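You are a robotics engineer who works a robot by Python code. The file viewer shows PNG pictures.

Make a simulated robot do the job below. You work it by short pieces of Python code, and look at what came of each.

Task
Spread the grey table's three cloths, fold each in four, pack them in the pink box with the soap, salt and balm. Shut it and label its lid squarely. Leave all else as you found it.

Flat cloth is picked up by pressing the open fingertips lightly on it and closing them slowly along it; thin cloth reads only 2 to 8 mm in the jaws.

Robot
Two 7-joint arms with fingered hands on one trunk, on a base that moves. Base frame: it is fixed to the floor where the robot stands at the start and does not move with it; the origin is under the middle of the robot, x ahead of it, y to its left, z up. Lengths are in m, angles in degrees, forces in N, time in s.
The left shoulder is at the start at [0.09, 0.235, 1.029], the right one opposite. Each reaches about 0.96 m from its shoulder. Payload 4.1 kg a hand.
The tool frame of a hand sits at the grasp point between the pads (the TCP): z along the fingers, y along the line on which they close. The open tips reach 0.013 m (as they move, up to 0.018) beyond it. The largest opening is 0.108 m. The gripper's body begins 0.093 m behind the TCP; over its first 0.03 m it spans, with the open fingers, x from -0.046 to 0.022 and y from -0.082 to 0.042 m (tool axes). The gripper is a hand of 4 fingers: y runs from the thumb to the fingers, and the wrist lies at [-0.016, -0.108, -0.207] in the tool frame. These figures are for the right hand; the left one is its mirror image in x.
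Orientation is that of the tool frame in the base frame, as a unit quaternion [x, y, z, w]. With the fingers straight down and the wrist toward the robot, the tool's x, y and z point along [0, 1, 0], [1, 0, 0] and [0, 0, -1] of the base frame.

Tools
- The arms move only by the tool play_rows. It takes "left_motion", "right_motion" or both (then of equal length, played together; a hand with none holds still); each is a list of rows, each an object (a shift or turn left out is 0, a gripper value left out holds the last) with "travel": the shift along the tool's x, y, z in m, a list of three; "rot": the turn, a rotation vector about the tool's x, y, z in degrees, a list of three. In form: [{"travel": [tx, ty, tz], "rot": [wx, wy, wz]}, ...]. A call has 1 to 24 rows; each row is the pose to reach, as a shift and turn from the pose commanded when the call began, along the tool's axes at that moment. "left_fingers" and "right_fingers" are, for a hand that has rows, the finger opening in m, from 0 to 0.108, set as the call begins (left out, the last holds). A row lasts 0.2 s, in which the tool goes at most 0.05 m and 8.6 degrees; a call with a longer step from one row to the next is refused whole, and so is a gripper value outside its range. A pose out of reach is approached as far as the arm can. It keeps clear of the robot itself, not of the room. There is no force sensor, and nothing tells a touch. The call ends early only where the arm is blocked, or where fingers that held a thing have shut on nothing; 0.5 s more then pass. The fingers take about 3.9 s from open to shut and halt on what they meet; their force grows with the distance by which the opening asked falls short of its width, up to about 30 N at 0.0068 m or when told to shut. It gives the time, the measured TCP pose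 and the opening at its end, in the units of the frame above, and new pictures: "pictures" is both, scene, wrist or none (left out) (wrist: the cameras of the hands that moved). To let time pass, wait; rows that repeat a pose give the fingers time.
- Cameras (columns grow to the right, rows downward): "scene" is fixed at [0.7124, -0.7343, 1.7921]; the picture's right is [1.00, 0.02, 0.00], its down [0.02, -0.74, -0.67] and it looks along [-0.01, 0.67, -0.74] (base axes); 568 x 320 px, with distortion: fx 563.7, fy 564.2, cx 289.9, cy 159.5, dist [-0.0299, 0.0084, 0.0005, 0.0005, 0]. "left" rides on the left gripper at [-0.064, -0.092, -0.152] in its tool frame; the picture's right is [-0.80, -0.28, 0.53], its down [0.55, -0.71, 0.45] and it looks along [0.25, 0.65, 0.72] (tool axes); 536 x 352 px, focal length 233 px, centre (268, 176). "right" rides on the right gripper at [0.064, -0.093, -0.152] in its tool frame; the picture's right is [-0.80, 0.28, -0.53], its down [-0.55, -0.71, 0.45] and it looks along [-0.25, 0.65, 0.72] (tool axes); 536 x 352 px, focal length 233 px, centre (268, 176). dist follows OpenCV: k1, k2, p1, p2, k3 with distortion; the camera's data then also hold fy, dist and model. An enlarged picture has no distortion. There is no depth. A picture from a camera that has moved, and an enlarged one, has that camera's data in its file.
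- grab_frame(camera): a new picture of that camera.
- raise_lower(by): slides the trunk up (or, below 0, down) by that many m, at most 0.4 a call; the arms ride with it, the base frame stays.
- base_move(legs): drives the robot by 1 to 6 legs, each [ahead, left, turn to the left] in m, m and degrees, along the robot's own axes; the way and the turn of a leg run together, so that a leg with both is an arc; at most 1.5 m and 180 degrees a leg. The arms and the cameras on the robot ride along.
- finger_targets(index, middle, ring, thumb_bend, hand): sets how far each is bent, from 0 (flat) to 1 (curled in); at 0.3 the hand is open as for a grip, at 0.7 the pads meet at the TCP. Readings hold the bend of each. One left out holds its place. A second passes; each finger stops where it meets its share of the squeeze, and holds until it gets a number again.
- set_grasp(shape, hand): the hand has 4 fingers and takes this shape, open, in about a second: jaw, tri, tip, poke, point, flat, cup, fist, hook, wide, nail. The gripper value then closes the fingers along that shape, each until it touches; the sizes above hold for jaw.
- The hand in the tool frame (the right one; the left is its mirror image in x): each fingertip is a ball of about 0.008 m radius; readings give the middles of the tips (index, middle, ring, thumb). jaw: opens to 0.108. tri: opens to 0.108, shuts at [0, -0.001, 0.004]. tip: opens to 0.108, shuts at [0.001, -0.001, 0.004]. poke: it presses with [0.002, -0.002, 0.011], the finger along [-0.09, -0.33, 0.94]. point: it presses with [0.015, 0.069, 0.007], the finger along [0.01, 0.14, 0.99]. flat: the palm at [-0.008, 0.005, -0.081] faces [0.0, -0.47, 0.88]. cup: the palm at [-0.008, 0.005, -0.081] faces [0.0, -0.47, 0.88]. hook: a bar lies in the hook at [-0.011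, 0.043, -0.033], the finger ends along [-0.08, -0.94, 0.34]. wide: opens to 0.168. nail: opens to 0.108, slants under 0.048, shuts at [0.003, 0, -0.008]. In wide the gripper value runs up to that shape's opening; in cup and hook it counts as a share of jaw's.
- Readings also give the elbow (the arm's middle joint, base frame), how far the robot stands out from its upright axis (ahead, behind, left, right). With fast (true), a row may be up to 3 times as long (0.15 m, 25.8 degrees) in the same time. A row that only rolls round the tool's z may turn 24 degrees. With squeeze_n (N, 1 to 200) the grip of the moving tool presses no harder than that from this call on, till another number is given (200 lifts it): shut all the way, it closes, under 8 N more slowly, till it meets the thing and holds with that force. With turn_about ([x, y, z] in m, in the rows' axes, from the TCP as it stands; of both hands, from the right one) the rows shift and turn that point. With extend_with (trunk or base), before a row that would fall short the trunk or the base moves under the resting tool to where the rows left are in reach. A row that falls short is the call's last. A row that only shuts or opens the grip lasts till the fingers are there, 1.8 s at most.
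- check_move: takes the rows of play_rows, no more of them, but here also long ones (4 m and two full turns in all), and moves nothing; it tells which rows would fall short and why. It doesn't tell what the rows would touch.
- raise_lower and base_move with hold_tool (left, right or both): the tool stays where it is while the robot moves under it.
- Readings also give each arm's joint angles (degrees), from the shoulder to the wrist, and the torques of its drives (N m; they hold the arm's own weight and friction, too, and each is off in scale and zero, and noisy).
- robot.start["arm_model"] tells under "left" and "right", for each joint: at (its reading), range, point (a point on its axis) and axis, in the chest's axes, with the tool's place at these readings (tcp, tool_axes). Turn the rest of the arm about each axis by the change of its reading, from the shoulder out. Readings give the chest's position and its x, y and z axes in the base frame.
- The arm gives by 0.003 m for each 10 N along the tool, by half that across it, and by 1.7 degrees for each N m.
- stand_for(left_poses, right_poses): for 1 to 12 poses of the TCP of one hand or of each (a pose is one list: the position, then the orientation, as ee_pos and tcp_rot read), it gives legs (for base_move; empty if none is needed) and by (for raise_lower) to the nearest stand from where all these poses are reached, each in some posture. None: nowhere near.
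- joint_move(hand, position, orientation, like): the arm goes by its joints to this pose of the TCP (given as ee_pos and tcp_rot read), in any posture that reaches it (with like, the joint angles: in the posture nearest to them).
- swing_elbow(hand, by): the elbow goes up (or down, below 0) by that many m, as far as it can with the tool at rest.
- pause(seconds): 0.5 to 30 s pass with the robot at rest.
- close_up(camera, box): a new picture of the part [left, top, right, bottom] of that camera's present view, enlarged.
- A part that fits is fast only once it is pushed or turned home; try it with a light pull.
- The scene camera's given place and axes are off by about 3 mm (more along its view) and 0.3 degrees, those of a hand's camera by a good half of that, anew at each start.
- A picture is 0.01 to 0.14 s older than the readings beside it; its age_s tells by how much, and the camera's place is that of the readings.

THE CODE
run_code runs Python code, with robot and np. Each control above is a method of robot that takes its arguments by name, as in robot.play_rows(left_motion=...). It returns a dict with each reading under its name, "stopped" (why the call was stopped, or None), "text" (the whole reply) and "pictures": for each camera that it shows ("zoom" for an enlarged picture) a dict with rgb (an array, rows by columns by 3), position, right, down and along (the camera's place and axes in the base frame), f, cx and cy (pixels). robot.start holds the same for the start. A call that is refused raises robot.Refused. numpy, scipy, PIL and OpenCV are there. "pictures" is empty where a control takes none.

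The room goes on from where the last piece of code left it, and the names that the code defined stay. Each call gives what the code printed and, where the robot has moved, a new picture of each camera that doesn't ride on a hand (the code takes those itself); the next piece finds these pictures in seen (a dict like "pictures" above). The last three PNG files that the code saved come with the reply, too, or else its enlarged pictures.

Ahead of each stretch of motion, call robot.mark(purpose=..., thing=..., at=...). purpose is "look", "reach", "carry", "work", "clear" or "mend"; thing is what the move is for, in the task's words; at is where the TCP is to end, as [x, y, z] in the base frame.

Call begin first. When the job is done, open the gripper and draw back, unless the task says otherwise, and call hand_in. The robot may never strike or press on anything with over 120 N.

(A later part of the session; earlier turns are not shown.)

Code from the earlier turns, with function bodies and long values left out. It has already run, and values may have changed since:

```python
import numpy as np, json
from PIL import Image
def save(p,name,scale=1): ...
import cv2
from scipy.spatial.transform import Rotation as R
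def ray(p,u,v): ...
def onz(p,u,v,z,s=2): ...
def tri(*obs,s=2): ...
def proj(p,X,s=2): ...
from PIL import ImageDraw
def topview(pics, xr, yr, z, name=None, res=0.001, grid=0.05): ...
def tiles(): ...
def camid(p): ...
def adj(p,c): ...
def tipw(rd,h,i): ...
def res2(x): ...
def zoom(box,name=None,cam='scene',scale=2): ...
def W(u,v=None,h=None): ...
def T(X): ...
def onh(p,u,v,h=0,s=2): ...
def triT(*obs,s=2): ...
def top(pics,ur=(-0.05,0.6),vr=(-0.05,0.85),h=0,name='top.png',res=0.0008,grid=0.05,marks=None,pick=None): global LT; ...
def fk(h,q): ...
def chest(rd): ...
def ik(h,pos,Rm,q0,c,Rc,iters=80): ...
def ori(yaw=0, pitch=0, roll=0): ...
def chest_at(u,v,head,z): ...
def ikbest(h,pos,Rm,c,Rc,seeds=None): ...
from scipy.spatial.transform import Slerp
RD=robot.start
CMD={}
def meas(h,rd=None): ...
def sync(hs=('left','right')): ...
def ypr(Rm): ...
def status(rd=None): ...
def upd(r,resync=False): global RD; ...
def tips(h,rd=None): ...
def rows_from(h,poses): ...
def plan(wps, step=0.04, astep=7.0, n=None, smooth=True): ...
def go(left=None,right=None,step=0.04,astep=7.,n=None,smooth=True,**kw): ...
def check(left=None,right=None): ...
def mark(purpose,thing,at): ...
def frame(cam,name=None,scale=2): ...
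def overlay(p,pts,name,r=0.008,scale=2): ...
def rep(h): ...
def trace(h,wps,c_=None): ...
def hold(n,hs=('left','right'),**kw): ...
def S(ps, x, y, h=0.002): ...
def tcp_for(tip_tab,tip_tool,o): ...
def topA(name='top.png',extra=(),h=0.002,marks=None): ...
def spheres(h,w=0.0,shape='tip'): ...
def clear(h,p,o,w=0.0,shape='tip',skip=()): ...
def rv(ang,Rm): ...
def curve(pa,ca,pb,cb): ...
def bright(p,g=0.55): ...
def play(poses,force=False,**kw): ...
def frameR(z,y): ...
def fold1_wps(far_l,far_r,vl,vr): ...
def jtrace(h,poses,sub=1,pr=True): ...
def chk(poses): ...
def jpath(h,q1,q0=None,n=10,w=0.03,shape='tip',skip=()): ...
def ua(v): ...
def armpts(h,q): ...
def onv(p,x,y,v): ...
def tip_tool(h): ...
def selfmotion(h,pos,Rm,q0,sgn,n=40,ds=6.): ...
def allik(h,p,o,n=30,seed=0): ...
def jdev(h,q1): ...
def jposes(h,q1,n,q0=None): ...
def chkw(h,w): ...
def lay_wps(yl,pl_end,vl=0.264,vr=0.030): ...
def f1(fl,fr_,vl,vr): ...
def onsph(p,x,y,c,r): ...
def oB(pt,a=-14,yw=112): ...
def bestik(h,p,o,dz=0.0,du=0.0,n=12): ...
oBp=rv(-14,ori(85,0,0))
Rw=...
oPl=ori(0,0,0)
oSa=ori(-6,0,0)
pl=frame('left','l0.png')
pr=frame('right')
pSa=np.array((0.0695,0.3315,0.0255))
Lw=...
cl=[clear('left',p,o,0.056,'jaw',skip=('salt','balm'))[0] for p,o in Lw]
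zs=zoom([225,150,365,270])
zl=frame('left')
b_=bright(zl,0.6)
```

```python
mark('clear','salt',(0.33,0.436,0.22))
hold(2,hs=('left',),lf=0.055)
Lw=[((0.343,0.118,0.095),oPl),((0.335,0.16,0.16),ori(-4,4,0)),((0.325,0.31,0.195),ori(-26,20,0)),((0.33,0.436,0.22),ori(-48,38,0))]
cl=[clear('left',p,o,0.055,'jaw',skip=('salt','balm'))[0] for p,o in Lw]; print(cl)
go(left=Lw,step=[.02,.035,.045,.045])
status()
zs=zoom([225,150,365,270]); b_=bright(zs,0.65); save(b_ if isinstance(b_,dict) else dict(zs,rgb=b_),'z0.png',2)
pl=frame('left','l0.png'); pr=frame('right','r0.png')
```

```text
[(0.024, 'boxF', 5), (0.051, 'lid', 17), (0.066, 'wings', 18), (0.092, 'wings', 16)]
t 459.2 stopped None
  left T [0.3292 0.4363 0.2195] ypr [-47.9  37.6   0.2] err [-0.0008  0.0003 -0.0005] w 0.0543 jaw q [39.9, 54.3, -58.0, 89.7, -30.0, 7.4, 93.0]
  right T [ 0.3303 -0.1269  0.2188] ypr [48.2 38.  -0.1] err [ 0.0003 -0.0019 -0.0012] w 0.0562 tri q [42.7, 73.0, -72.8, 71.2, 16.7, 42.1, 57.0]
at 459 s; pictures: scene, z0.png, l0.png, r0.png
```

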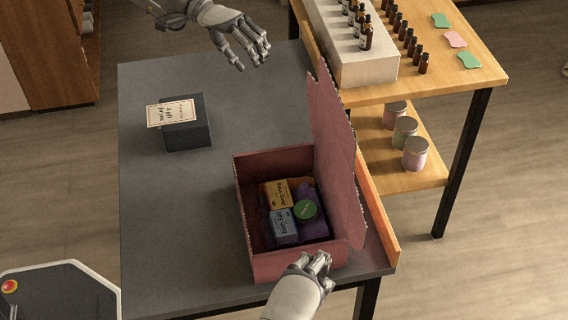

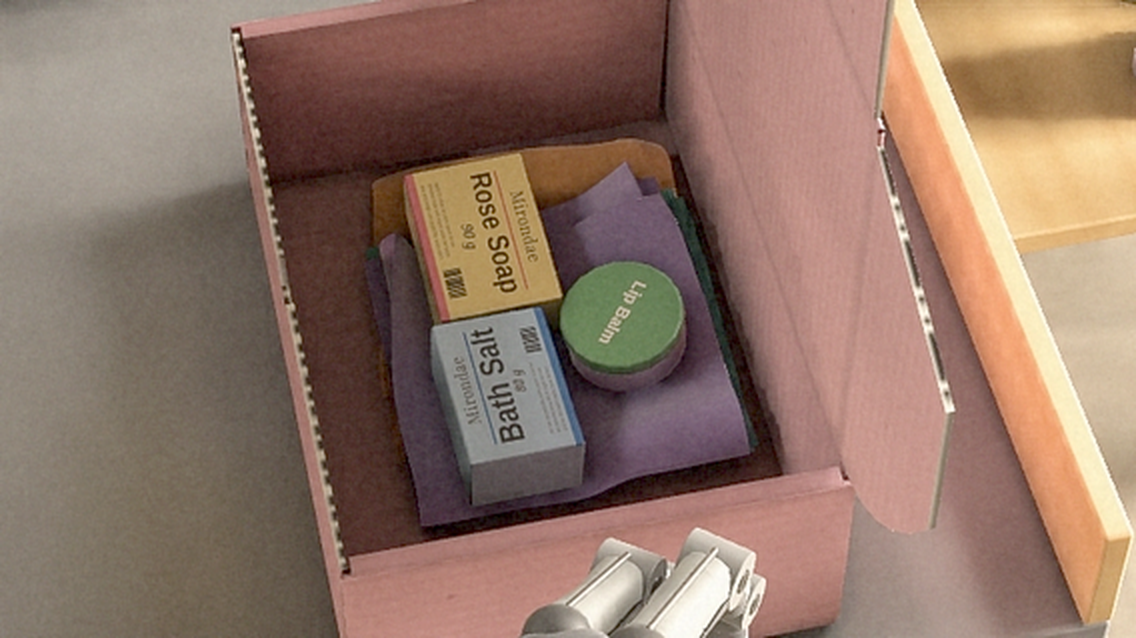

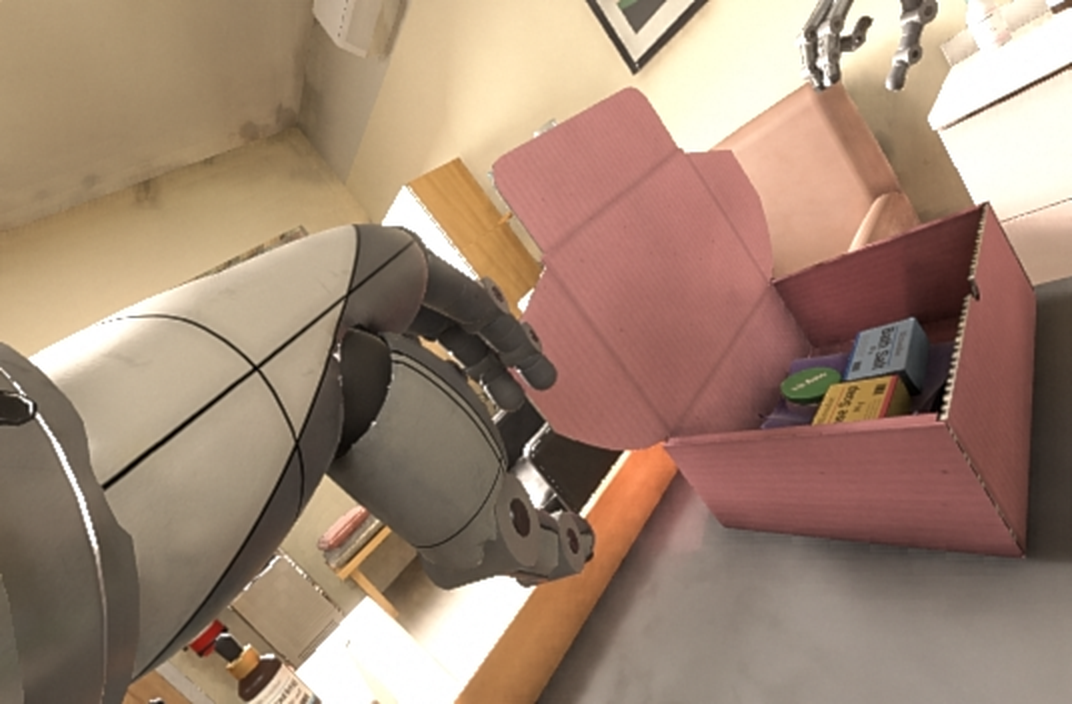

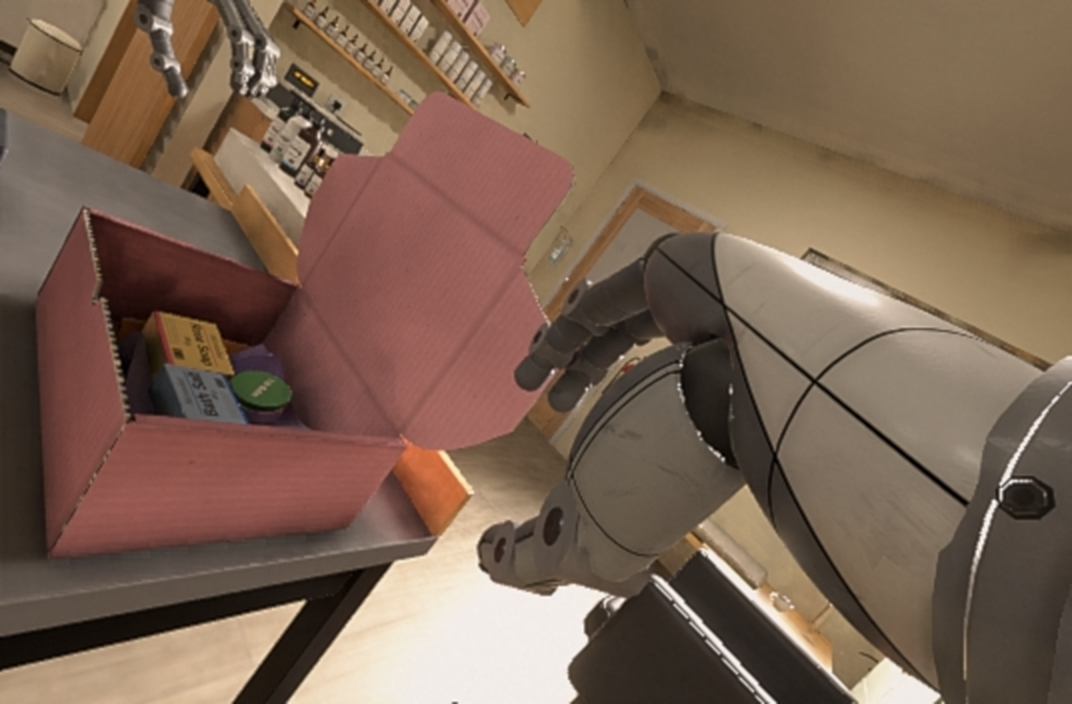

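```python
zl=zoom([235,30,415,240],cam='left'); zr=zoom([135,35,300,235],cam='right')
def front(pics,u,vr=(-0.08,0.39),hr=(0.05,0.39),res=0.0005,name='f.png',grid=0.02):
    vs=np.arange(vr[1],vr[0],-res); hs=np.arange(hr[1],hr[0],-res); H,V=np.meshgrid(hs,vs,indexing='ij')
    P=W(np.stack([np.full_like(H,u),V,H],-1)); p=pics
    uv=proj(p,P,s=1).astype(np.float32); im=Image.fromarray(cv2.remap(np.ascontiguousarray(p['rgb']),uv[...,0],uv[...,1],cv2.INTER_CUBIC)); d=ImageDraw.Draw(im,'RGBA')
    for x in np.arange(np.ceil(hr[0]/grid)*grid,hr[1],grid): y=(hr[1]-x)/res; d.line([(0,y),(im.width,y)],fill=(255,255,255,45)); d.text((2,y-11),'%.2f'%x,fill=(255,255,0,255))
    for y in np.arange(np.ceil(vr[0]/grid)*grid,vr[1],grid): x=(vr[1]-y)/res; d.line([(x,0),(x,im.height)],fill=(255,255,255,45)); d.text((x+2,2),'%.2f'%y,fill=(255,255,0,255))
    im.save(name)
front(zl,0.445,name='fl.png'); front(zr,0.445,name='fr.png')
for n,a,b in [('notch R',(682,150),(521,262)),('notch L',(545,261),(388,155)),('hinge L',(668,440),(297,285)),('hinge R',(775,283),(402,439)),('front L',(945,419),(87,210)),('front R',(987,204),(130,418))]: print(n,triT((pl,*a),(pr,*b)))
```

```text
notch R (array([0.447 , 0.0371, 0.2719]), [0.0027, 0.0027])
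notch L (array([0.4478, 0.2777, 0.2714]), [0.0012, 0.0012])
hinge L (array([0.4443, 0.2857, 0.0948]), [0.0016, 0.0016])
hinge R (array([0.4439, 0.0273, 0.0953]), [0.0001, 0.0001])
front L (array([0.2635, 0.2838, 0.0937]), [0.0001, 0.0001])
front R (array([0.2634, 0.024 , 0.096 ]), [0.0006, 0.0006])
at 459 s; pictures: fl.png, fr.png
```

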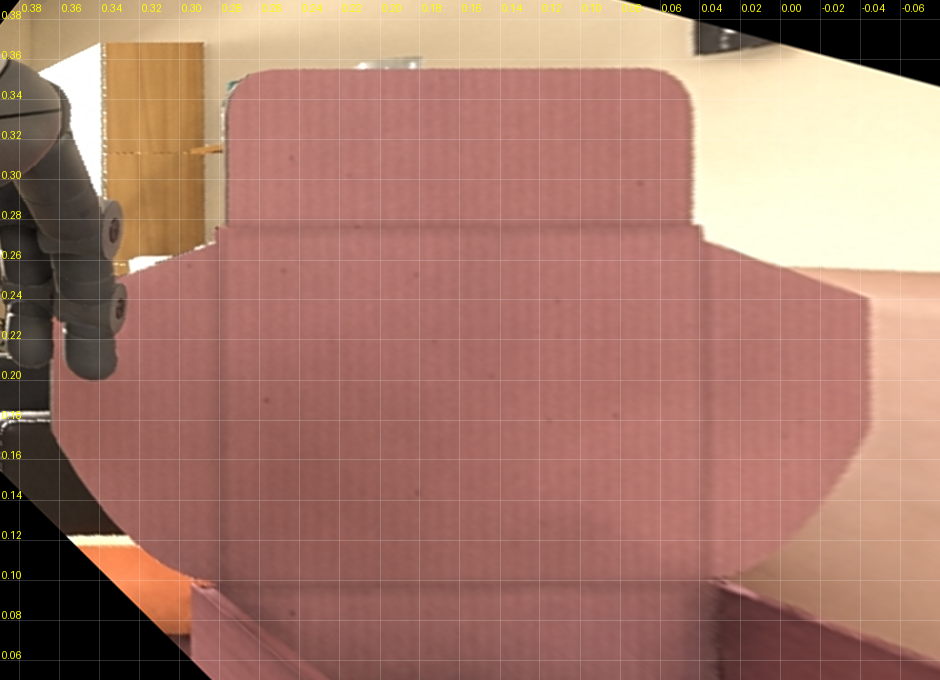

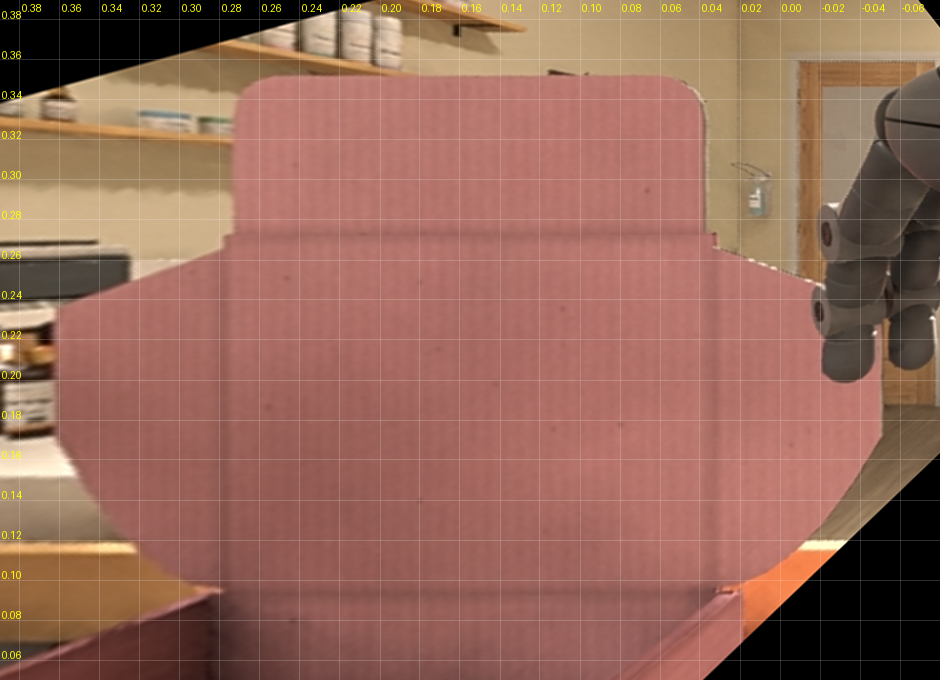

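```python
mark('reach','lid, right wing',(0.465,-0.04,0.19))
upd(robot.set_grasp(shape='poke',hand='right')); print(tip_tool('right').round(4),RD['right_gripper_width'],RD['right_bend'])
PK=tip_tool('right')[0]
HU,HH=0.448,0.0955
def lidpt(s,d,th):  # s along the lid from the hinge, d toward the inside of the box; returns (u,h)
    t=np.radians(th); return np.array([HU-s*np.sin(t)-d*np.cos(t),HH+s*np.cos(t)-d*np.sin(t)])
def wingpt(side,phi,th=0,s=0.095,r=0.066,off=0.0095):
    f=np.radians(phi); d=r*np.sin(f)-off*np.cos(f); o=r*np.cos(f)+off*np.sin(f); uh=lidpt(s,d,th)
    return np.array([uh[0],0.0345-o if side=='right' else 0.2775+o,uh[1]])
oK=frameR((0.68,0.68,-0.27),(0.71,-0.71,0))
Ra=[(tcp_for((0.425,-0.10,0.20),PK,oK),Slerp([0,1],R.from_matrix([CMD['right'][1],oK]))(0.75).as_matrix()),(tcp_for((0.468,-0.072,0.192),PK,oK),oK),(tcp_for((0.472,-0.036,0.19),PK,oK),oK)]
Rb=[(tcp_for(wingpt('right',f),PK,oK),oK) for f in (10,30,50,70,90,110,125)]
ps_=plan({'right':Ra+Rb}); print(len(ps_['right']),chk(ps_)); _=jtrace('right',ps_['right'],3)
pl=frame('left'); zs=zoom([240,215,380,320],'z0.png')
```

```text
[[ 0.0011  0.0063  0.0051]
 [-0.0087 -0.0034 -0.0472]
 [-0.0268 -0.0075 -0.0573]
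 [ 0.0069  0.0005 -0.0426]] 0.0 [0.67, 0.91, 0.93, 1.0]
19 every row is in reach
    [ 41.  71. -70.  70.  19.  41.  61.] 0.000
    [ 36.  67. -62.  71.  27.  33.  68.] 0.000
    [ 32.  62. -54.  74.  39.  22.  71.] 0.000
    [ 26.  52. -36.  77.  49.   5.  68.] 0.000
    [ 25.  32. -11.  74.  41. -16.  69.] 0.000
    [ 21.  17.  -0.  85.  23. -27.  76.] 0.000
    [ 15.   7.  -4.  94.   5. -31.  84.] 0.000
at 461 s; pictures: scene, z0.png
```

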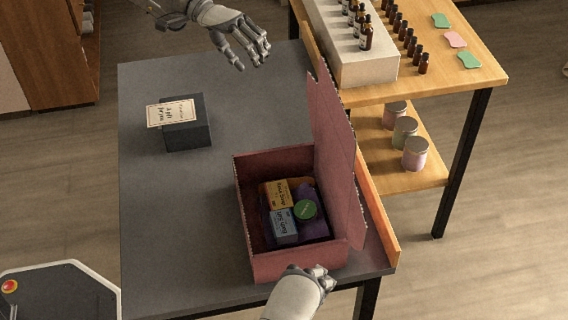

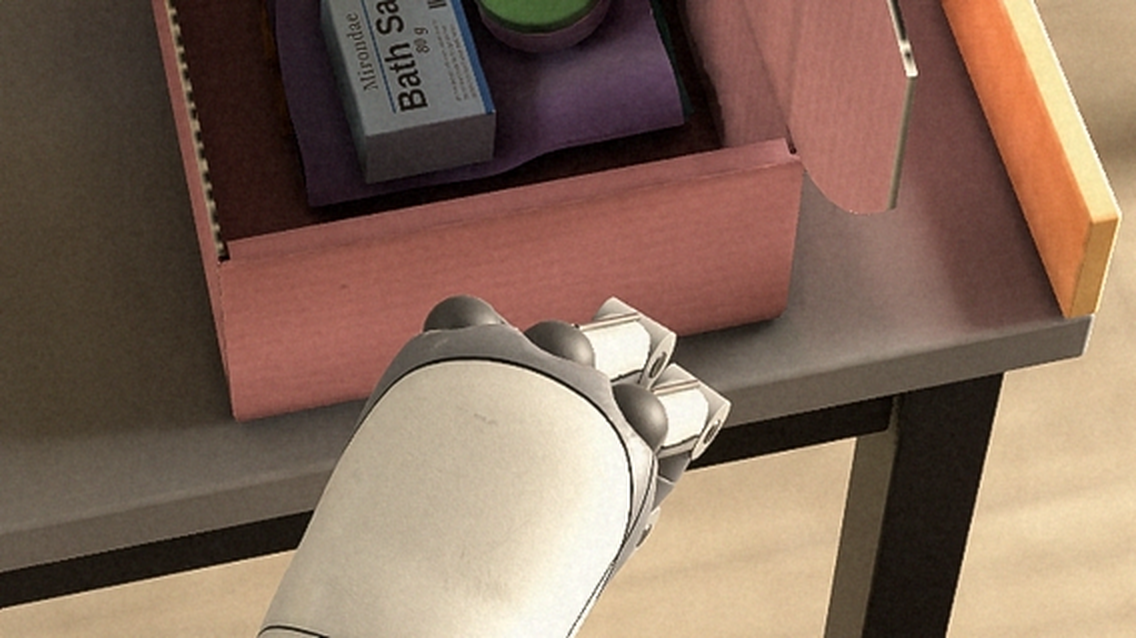

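```python
print(Ra);print(Rb)
status()
p=frame('scene','s0.png')
```

```text
[(array([ 0.4169, -0.0992,  0.2003]), array([[-0.152 ,  0.9108,  0.3838],
       [ 0.4829, -0.2704,  0.8329],
       [ 0.8624,  0.312 , -0.3988]])), (array([ 0.4599, -0.0712,  0.1923]), array([[ 0.1411,  0.853 ,  0.5025],
       [ 0.2306, -0.5219,  0.8212],
       [ 0.9628, -0.    , -0.2703]])), (array([ 0.4639, -0.0352,  0.1903]), array([[ 0.1411,  0.853 ,  0.5025],
       [ 0.2306, -0.5219,  0.8212],
       [ 0.9628, -0.    , -0.2703]]))]
[(array([ 0.4378, -0.0314,  0.1908]), array([[ 0.1411,  0.853 ,  0.5025],
       [ 0.2306, -0.5219,  0.8212],
       [ 0.9628, -0.    , -0.2703]])), (array([ 0.4151, -0.0266,  0.1908]), array([[ 0.1411,  0.853 ,  0.5025],
       [ 0.2306, -0.5219,  0.8212],
       [ 0.9628, -0.    , -0.2703]])), (array([ 0.3954, -0.0144,  0.1908]), array([[ 0.1411,  0.853 ,  0.5025],
       [ 0.2306, -0.5219,  0.8212],
       [ 0.9628, -0.    , -0.2703]])), (array([0.3811, 0.0038, 0.1908]), array([[ 0.1411,  0.853 ,  0.5025],
       [ 0.2306, -0.5219,  0.8212],
       [ 0.9628, -0.    , -0.2703]])), (array([0.3739, 0.0258, 0.1908]), array([[ 0.1411,  0.853 ,  0.5025],
       [ 0.2306, -0.5219,  0.8212],
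       [ 0.9628, -0.    , -0.2703]])), (array([0.3746, 0.0489, 0.1908]), array([[ 0.1411,  0.853 ,  0.5025],
       [ 0.2306, -0.5219,  0.8212],
       [ 0.9628, -0.    , -0.2703]])), (array([0.3803, 0.0653, 0.1908]), array([[ 0.1411,  0.853 ,  0.5025],
       [ 0.2306, -0.5219,  0.8212],
       [ 0.9628, -0.    , -0.2703]]))]
t 460.8 stopped None
  left T [0.3293 0.4363 0.2193] ypr [-47.9  37.6   0.2] err [-0.0007  0.0003 -0.0007] w 0.0543 jaw q [39.9, 54.3, -58.0, 89.7, -30.0, 7.4, 93.0]
  right T [ 0.3303 -0.127   0.2189] ypr [48.2 38.  -0.1] err [ 0.0003 -0.002  -0.0011] w 0.0 poke q [42.7, 73.0, -72.8, 71.2, 16.7, 42.1, 57.0]
at 461 s; pictures: s0.png
```

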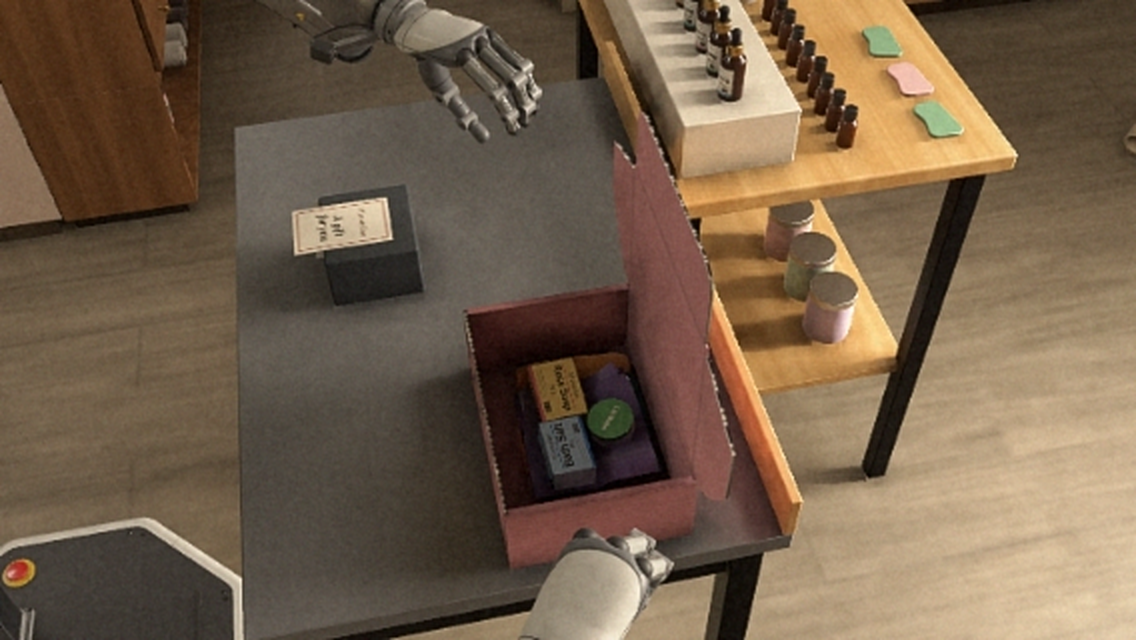

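```python
pl=frame('left','l0.png'); pr=frame('right','r0.png')
z=zoom([215,40,400,290],'z0.png')
```

```text
at 461 s; pictures: l0.png, r0.png, z0.png
```

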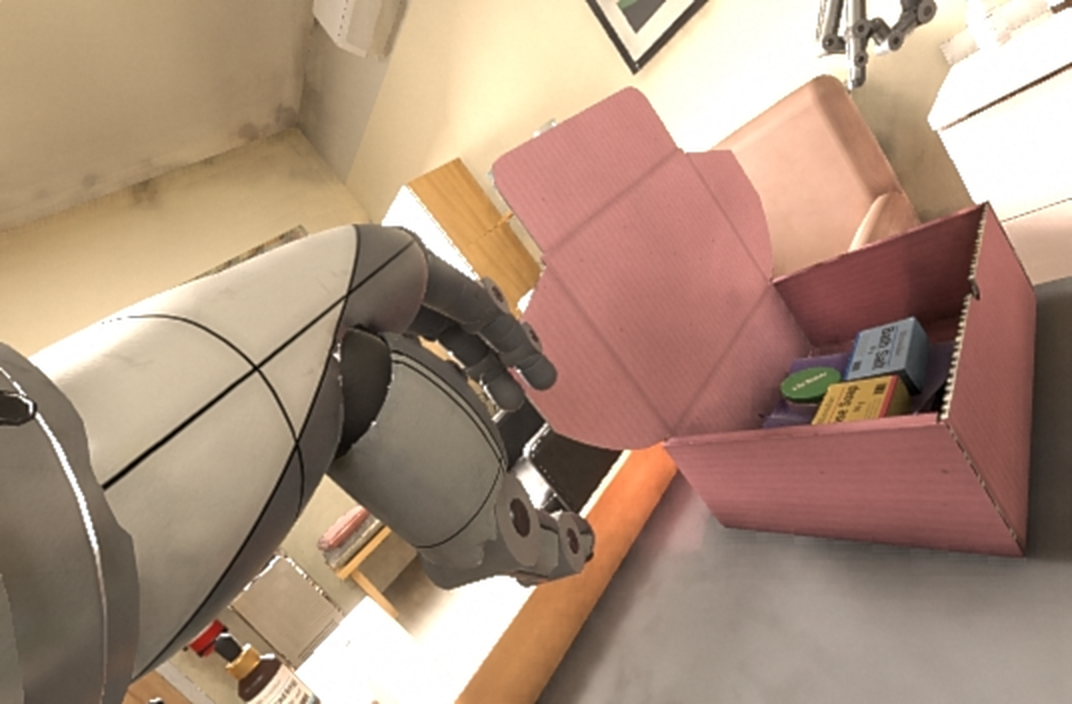

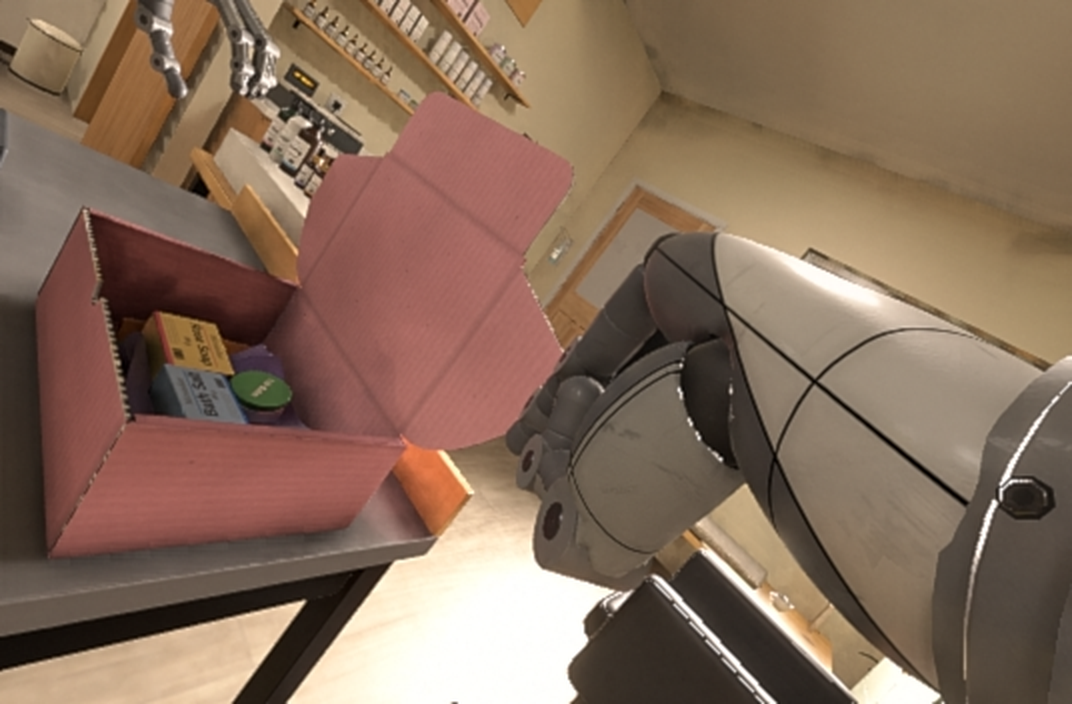

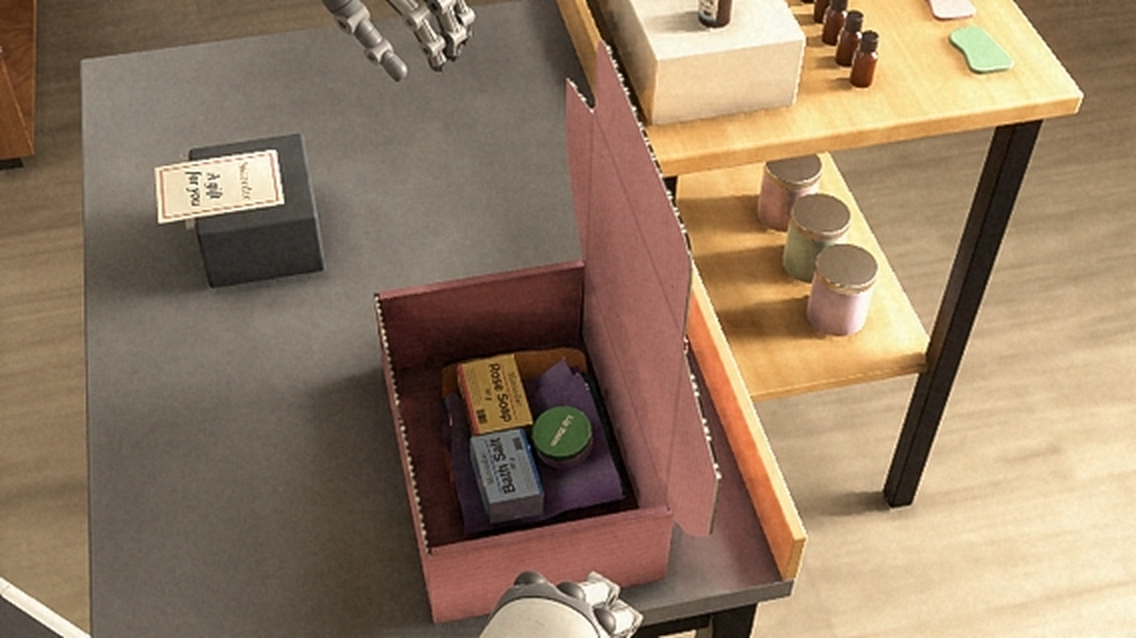

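```python
mark('reach','lid, right wing',Ra[-1][0])
r=go(right=Ra,step=[0.04,0.03,0.02])
status(); print(tips('right'))
mark('work','lid, right wing',Rb[2][0])
r=go(right=Rb[:3],step=0.015)
status(); print(tips('right'))
pl=frame('left','l1.png'); pr=frame('right','r1.png')
z=zoom([215,40,400,290],'z1.png')
```

```text
t 464.5 stopped None
  left T [0.3294 0.4378 0.2191] ypr [-47.9  37.6   0.1] err [-0.0006  0.0018 -0.0009] w 0.0543 jaw q [39.9, 54.3, -58.0, 89.7, -30.0, 7.3, 93.0]
  right T [ 0.4635 -0.0346  0.189 ] ypr [-44.8  -0.1  74.3] err [-0.0004  0.0006 -0.0013] w 0.0 poke q [26.2, 20.4, -3.0, 75.6, 25.8, -22.8, 76.4]
[[ 0.4656 -0.0312  0.191 ]
 [ 0.4243 -0.0683  0.1946]
 [ 0.4127 -0.0765  0.1792]
 [ 0.4315 -0.0612  0.2067]]
t 466.7 stopped None
  left T [0.3295 0.4373 0.219 ] ypr [-47.9  37.6   0.1] err [-0.0005  0.0013 -0.001 ] w 0.0543 jaw q [39.9, 54.3, -58.0, 89.6, -30.0, 7.4, 93.0]
  right T [ 0.3956 -0.0146  0.1894] ypr [-44.6  -0.1  74.4] err [ 0.0002 -0.0002 -0.0014] w 0.0 poke q [16.4, 16.5, -0.9, 91.4, 19.4, -29.0, 78.7]
[[ 0.396  -0.011   0.1911]
 [ 0.3567 -0.0492  0.1934]
 [ 0.3448 -0.0566  0.1795]
 [ 0.3635 -0.0407  0.2067]]
at 467 s; pictures: scene, l1.png, r1.png, z1.png
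```

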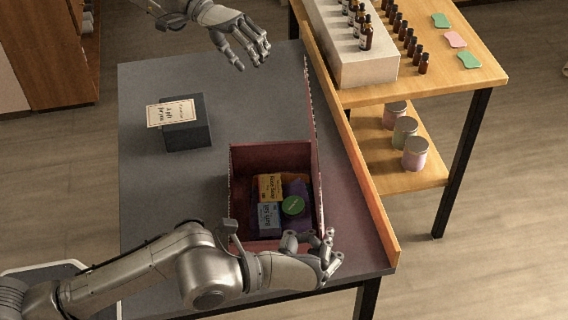

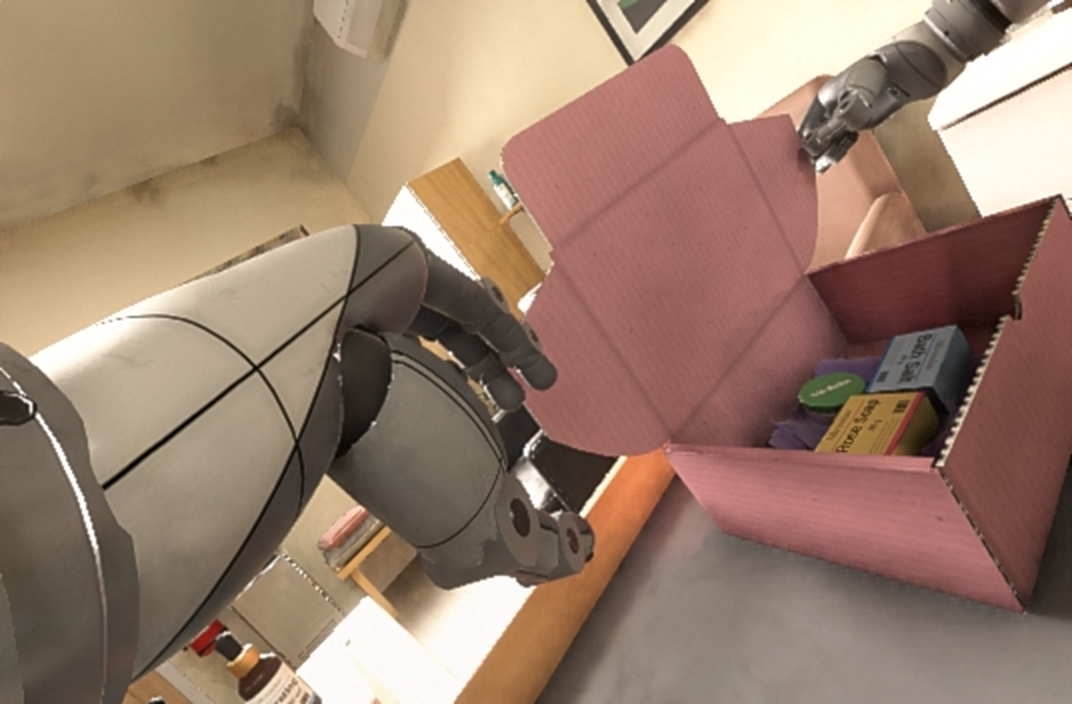

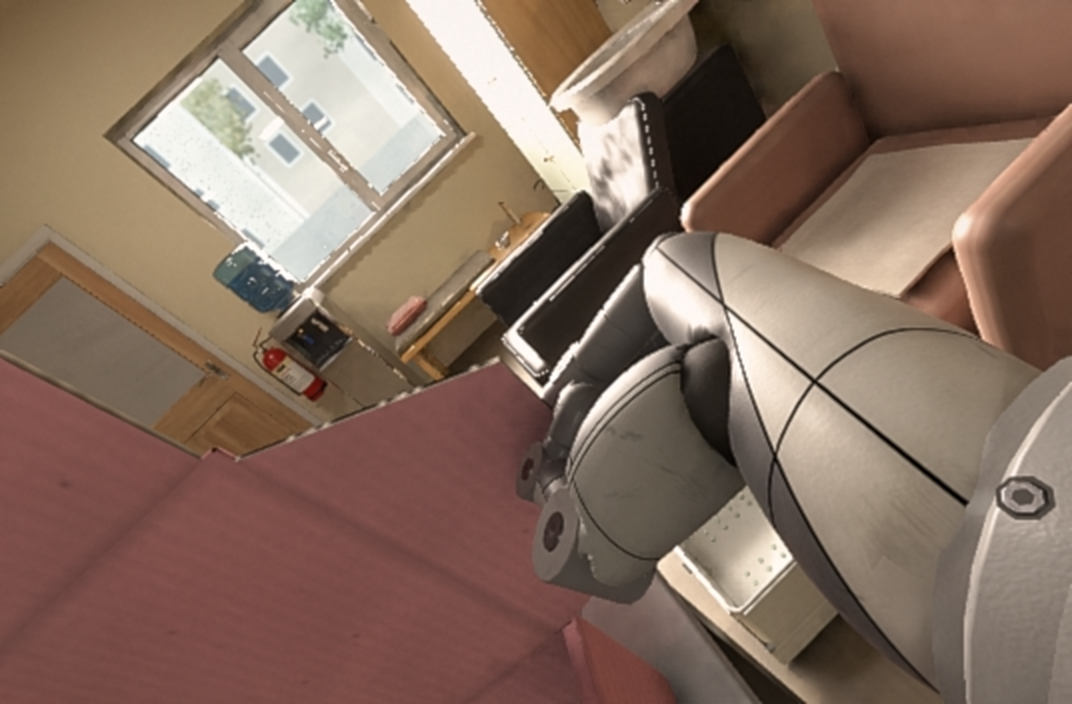

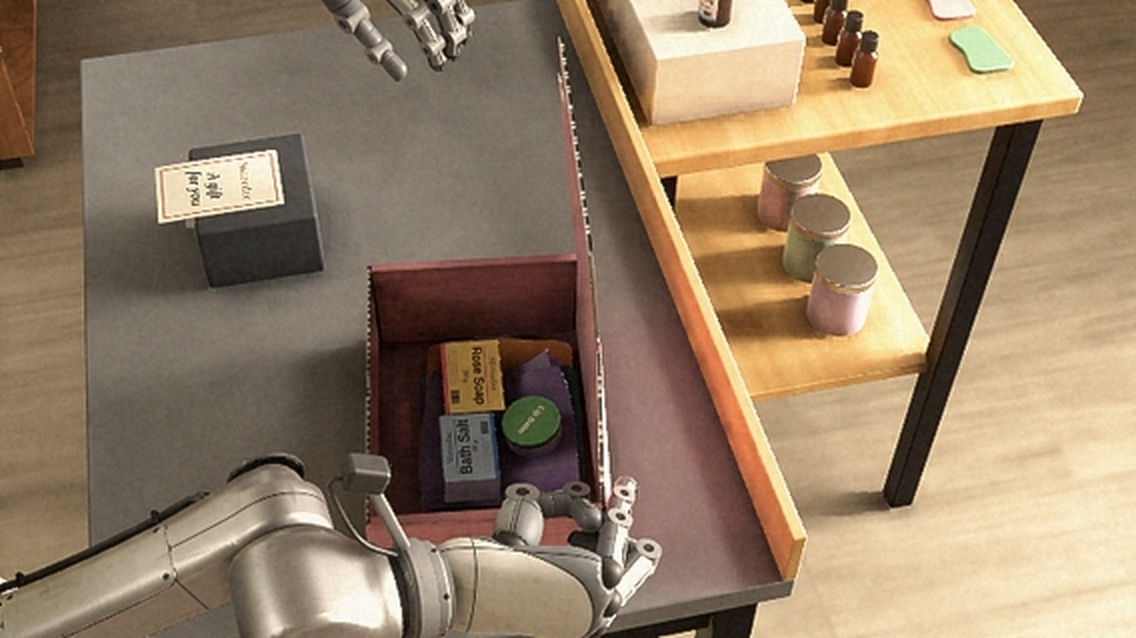

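```python
z1=z; pl1=pl; pr1=pr
# box top corners
print('FL',triT((z1,370,266),(pl1,937,464)), onh(z1,370,266,0.096), onh(pl1,937,464,0.096))
print('BL',triT((z1,577,256),(pl1,668,447)), onh(z1,577,256,0.096), onh(pl1,668,447,0.096))
print('FR',onh(pl1,1062,196,0.096),'BR',onh(pl1,806,273,0.096), onh(pr1,570,620,0.096))
print('crease top R',triT((pl1,727,122),(pr1,213,450)))
print('wing corner R',triT((pl1,789,115),(pr1,500,362)))
zl=zoom([230,10,536,320],'zl.png',cam='left')
```

```text
FL (array([0.2617, 0.321 , 0.0978]), [0.0009, 0.0009]) [0.2626 0.3231 0.096 ] [0.2616 0.3191 0.096 ]
BL (array([0.4397, 0.2953, 0.0962]), [0.0001, 0.0001]) [0.4398 0.2956 0.096 ] [0.4397 0.2952 0.096 ]
FR [0.2225 0.0592 0.096 ] BR [0.4071 0.0333 0.096 ] [0.4009 0.0359 0.096 ]
crease top R (array([0.3897, 0.0488, 0.2719]), [0.0011, 0.0011])
wing corner R (array([ 0.373 , -0.0333,  0.2363]), [0.0019, 0.0019])
at 467 s; pictures: zl.png
```

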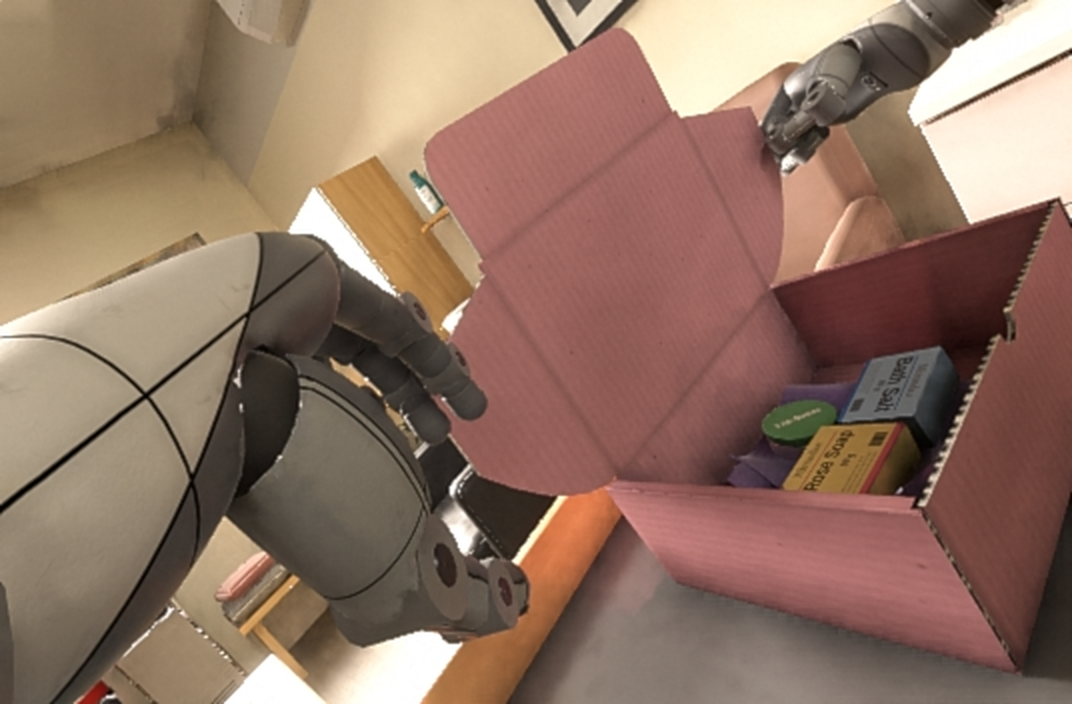

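```python
mark('reach','lid, both wings',(0.39,-0.025,0.22))
upd(robot.set_grasp(shape='tip',hand='right'))
upd(robot.set_grasp(shape='tip',hand='left'))
status(); print(tips('right')); print(tip_tool('right'))
# box model
BX=dict(c=np.array([0.4205,0.163]),yaw=-8.5,th=0,fr=0,fl=0,ps=0)
def bax(B=None):
    B=B or BX; a=np.radians(B['yaw']); return np.array([np.cos(a),np.sin(a),0]),np.array([-np.sin(a),np.cos(a),0])
def bpt(x,y,h,B=None):
    B=B or BX; eu,ev=bax(B); return np.array([B['c'][0],B['c'][1],0])+x*eu+y*ev+np.array([0,0,h])
def lp(s,d,y,th=None,B=None):
    B=B or BX; t=np.radians(B['th'] if th is None else th)
    return bpt(-s*np.sin(t)-d*np.cos(t),y,HH+s*np.cos(t)-d*np.sin(t),B)
HW=0.1215
def wp(side,s,r,phi,off=0,th=None,B=None):
    f=np.radians(phi); sg=-1 if side=='right' else 1
    return lp(s,r*np.sin(f)-off*np.cos(f),sg*(HW+r*np.cos(f)+off*np.sin(f)),th,B)
def fp(r,y,ps,off=0,th=None,B=None):
    f=np.radians(ps); return lp(0.1785+r*np.cos(f)+off*np.sin(f),r*np.sin(f)-off*np.cos(f),y,th,B)
def wire(B=None):
    B=B or BX; L=[]
    for h in (0.096,0.0): L.append([bpt(0,-0.1345,h,B),bpt(0,0.1345,h,B),bpt(-0.185,0.1345,h,B),bpt(-0.185,-0.1345,h,B),bpt(0,-0.1345,h,B)])
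    L.append([lp(0,0,-HW,B=B),lp(0.1785,0,-HW,B=B),lp(0.1785,0,HW,B=B),lp(0,0,HW,B=B)])
    for sd,k in (('right','fr'),('left','fl')):
        pts=[(0.08-0.08*np.cos(a),0.085*np.sin(a)) for a in np.linspace(0,np.pi/2,7)]+[(0.1425,0.085),(0.1725,0.003)]
        L.append([wp(sd,s,r,B[k],B=B) for s,r in pts])
    L.append([fp(r,y,B['ps'],B=B) for r,y in [(0,-0.1175),(0.065,-0.1175),(0.08,-0.1025),(0.08,0.1025),(0.065,0.1175),(0,0.1175)]])
    return L
def show(p,name,B=None,pts=(),g=None):
    im=Image.fromarray(p['rgb'] if g is None else (255*(p['rgb']/255.)**g).astype(np.uint8)); im=im.resize((im.width*2,im.height*2),Image.LANCZOS); d=ImageDraw.Draw(im,'RGBA')
    for l in wire(B):
        X=W(np.array(l))
        if ((X-p['position'])@p['along']).min()<0.01: continue
        d.line([tuple(q) for q in proj(p,X,2)],fill=(0,255,255,150),width=1)
    for X in pts:
        X=W(np.array(X,float)); uv=proj(p,X,2); rr_=0.008*p['f']*2/((X-p['position'])@p['along'])
        if rr_>0: d.ellipse([uv[0]-rr_,uv[1]-rr_,uv[0]+rr_,uv[1]+rr_],outline=(255,255,0))
    im.save(name)
pl=frame('left'); pr=frame('right'); z=zoom([215,40,400,290])
show(pl,'l2.png'); show(pr,'r2.png'); show(z,'z2.png')
```

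```text
t 468.6 stopped None
  left T [0.3293 0.4376 0.2191] ypr [-47.9  37.6   0.1] err [-0.0007  0.0016 -0.0009] w 0.1058 tip q [39.9, 54.3, -58.0, 89.6, -30.0, 7.4, 93.0]
  right T [ 0.3958 -0.0139  0.1896] ypr [-44.6  -0.1  74.4] err [ 0.0004  0.0006 -0.0012] w 0.103 tip q [16.4, 16.4, -0.8, 91.3, 19.3, -28.9, 78.7]
[[ 0.4395 -0.0518  0.1885]
 [ 0.3563 -0.0479  0.1938]
 [ 0.345  -0.0558  0.1797]
 [ 0.3523  0.0293  0.1824]]
[[ 0.0001  0.0578  0.0039]
 [-0.0099 -0.0042 -0.0512]
 [-0.0272 -0.0066 -0.0604]
 [-0.007  -0.0612  0.0021]]
at 469 s; pictures: scene, l2.png, r2.png, z2.png
```

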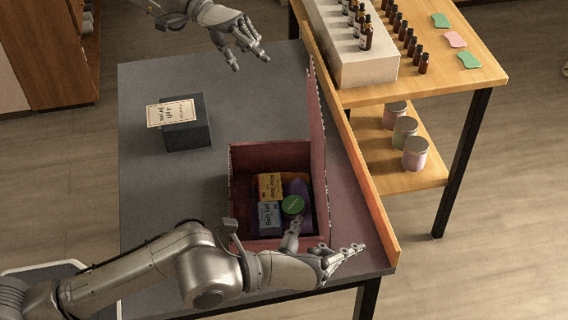

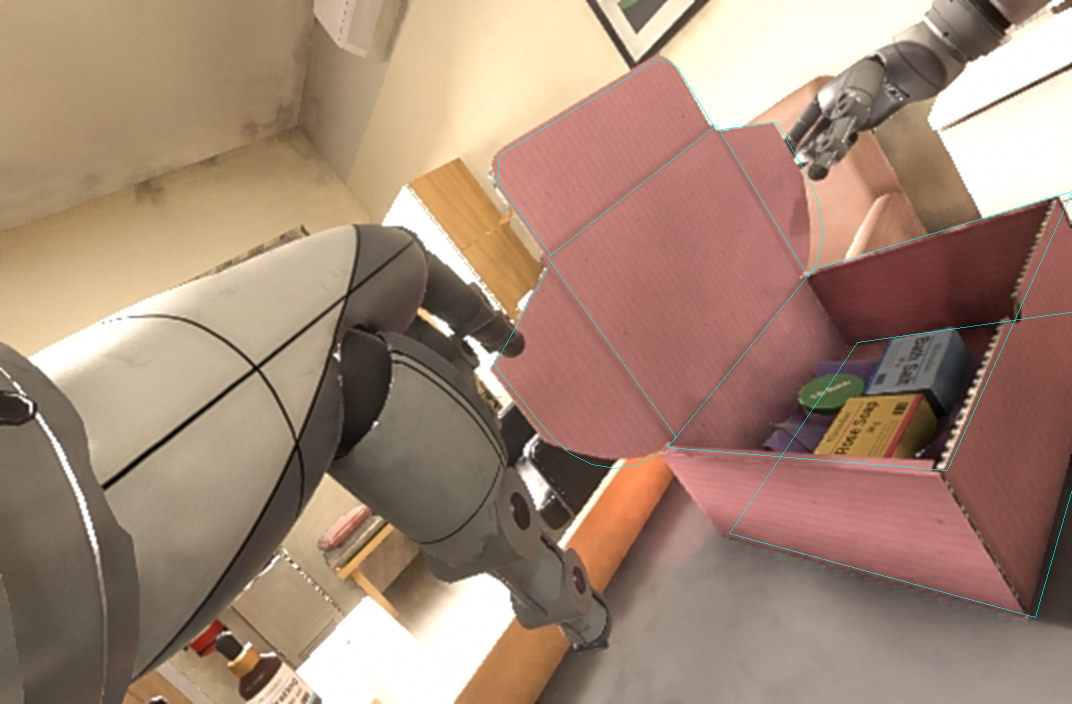

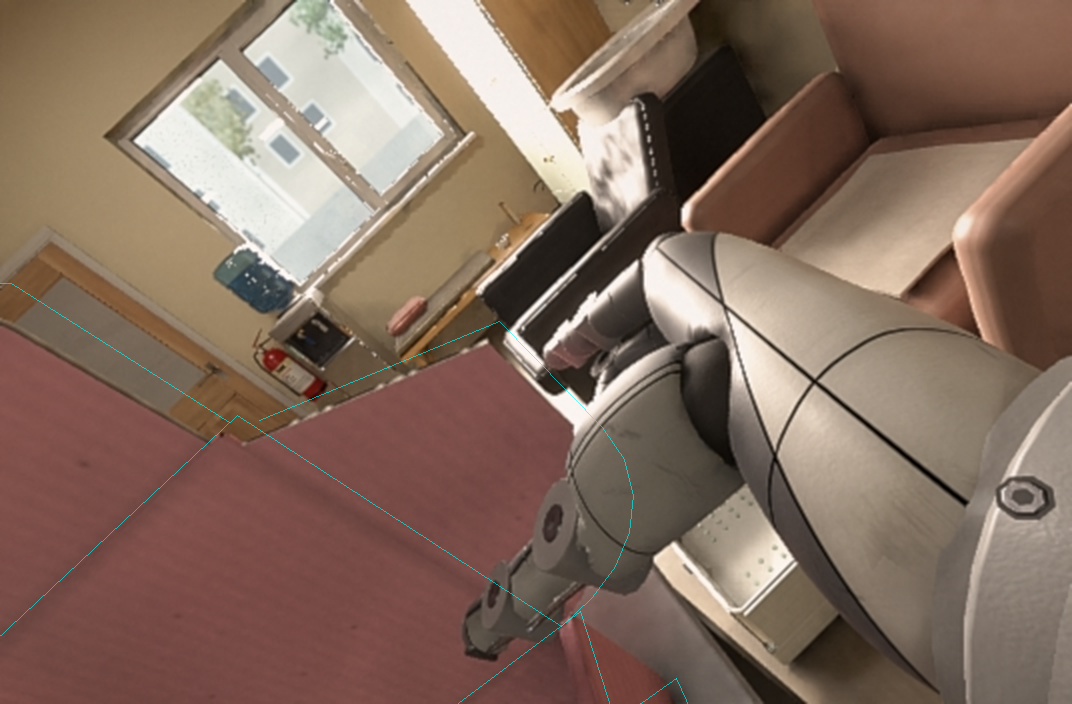

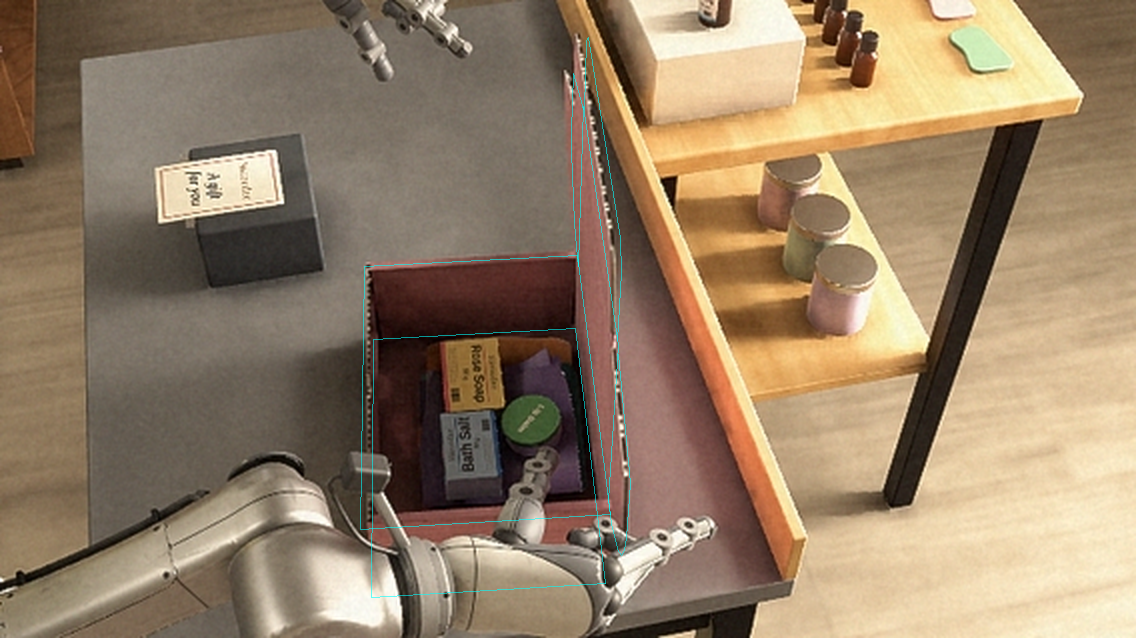

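```python
from scipy.optimize import least_squares
def fitbox(obs,keys,B0=None,pr_=True):
    B0=dict(B0 or BX)
    def mk(x):
        B=dict(B0); i=0
        for k in keys:
            if k=='c': B['c']=np.array(x[i:i+2]); i+=2
            else: B[k]=x[i]*100; i+=1
        return B
    x0=np.concatenate([B0['c'] if k=='c' else [B0[k]/100] for k in keys])
    def res(x):
        B=mk(x); o=[]
        for p,f,uv in obs:
            X=W(f(B)); zc=(X-p['position'])@p['along']; o+=list((proj(p,X,2)-np.array(uv))*zc/(2*p['f'])*1000)
        return np.array(o)
    s=least_squares(res,x0,loss='soft_l1'); B=mk(s.x)
    if pr_: print({k:np.round(v,4) for k,v in B.items()}); print(np.round(s.fun.reshape(-1,2),1).tolist())
    return B
BW=0.1335;BD=0.183
obs=[(pl,lambda B:bpt(0,BW,0.096,B),(668,447)),(pl,lambda B:bpt(-BD,BW,0.096,B),(941,470)),(pl,lambda B:bpt(-BD,-BW,0.096,B),(1062,196)),(pl,lambda B:bpt(-BD,BW,0,B),(1028,612)),
(pl,lambda B:lp(0.1785,0,-HW,B=B),(715,126)),(pl,lambda B:lp(0.1785,0,HW,B=B),(546,257)),(pl,lambda B:wp('right',0.1425,0.085,B['fr'],B=B),(778,124)),
(z,lambda B:bpt(-BD,BW,0.096,B),(368,264)),(z,lambda B:bpt(0,BW,0.096,B),(577,256)),(z,lambda B:wp('left',0.1425,0.085,B['fl'],B=B),(566,72)),
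(pr,lambda B:lp(0.1785,0,-HW,B=B),(220,432)),(pr,lambda B:wp('right',0.1425,0.085,B['fr'],B=B),(487,340)),(pr,lambda B:bpt(0,-BW,0.096,B),(575,620))]
BX=fitbox(obs,['c','yaw','th','fr','fl'])
# wing outline from left picture (plane of lid)
def onplane(p,uv,P0,n):
    a=onh(p,uv[0],uv[1],0.0); c=T(p['position']); d=a-c
    # direction sign independent
    t=((P0-c)@n)/(d@n); return c+t*d
eu,ev=bax()
for uv in [(668,447),(645,455),(610,457),(575,452),(545,436),(520,404),(498,368)]:
    X=onplane(pl,uv,lp(0,0,0),eu); print('L',uv,round(X[2]-HH,4),round((X-lp(0,0,0))@ev-HW,4))
for uv in [(806,273),(810,245),(809,205),(800,165),(778,124)]:
    X=onplane(pl,uv,lp(0,0,0),eu); print('R',uv,round(X[2]-HH,4),round(-(X-lp(0,0,0))@ev-HW,4))
```

```text
{'c': array([0.4222, 0.1667]), 'yaw': np.float64(-8.0838), 'th': np.float64(1.6086), 'fr': np.float64(1.2199), 'fl': np.float64(0.8458), 'ps': np.int64(0)}
[[-2.4, 2.6], [-0.2, 1.1], [0.5, 0.4], [0.4, 3.4], [1.8, -0.3], [0.4, 0.9], [-0.2, -1.5], [-1.3, 1.1], [0.3, -2.5], [-0.0, -0.6], [2.0, -1.4], [1.9, -2.5], [-1.6, -3.3]]
L (668, 447) 0.0003 0.008
L (645, 455) 0.0114 0.0292
L (610, 457) 0.0327 0.0542
L (575, 452) 0.056 0.0739
L (545, 436) 0.0808 0.0844
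L (520, 404) 0.1103 0.0844
L (498, 368) 0.1396 0.0808
R (806, 273) 0.0032 0.0068
R (810, 245) 0.0203 0.0359
R (809, 205) 0.0518 0.0694
R (800, 165) 0.0907 0.0914
R (778, 124) 0.1402 0.0944
at 469 s; pictures: none, as the robot has not moved
```

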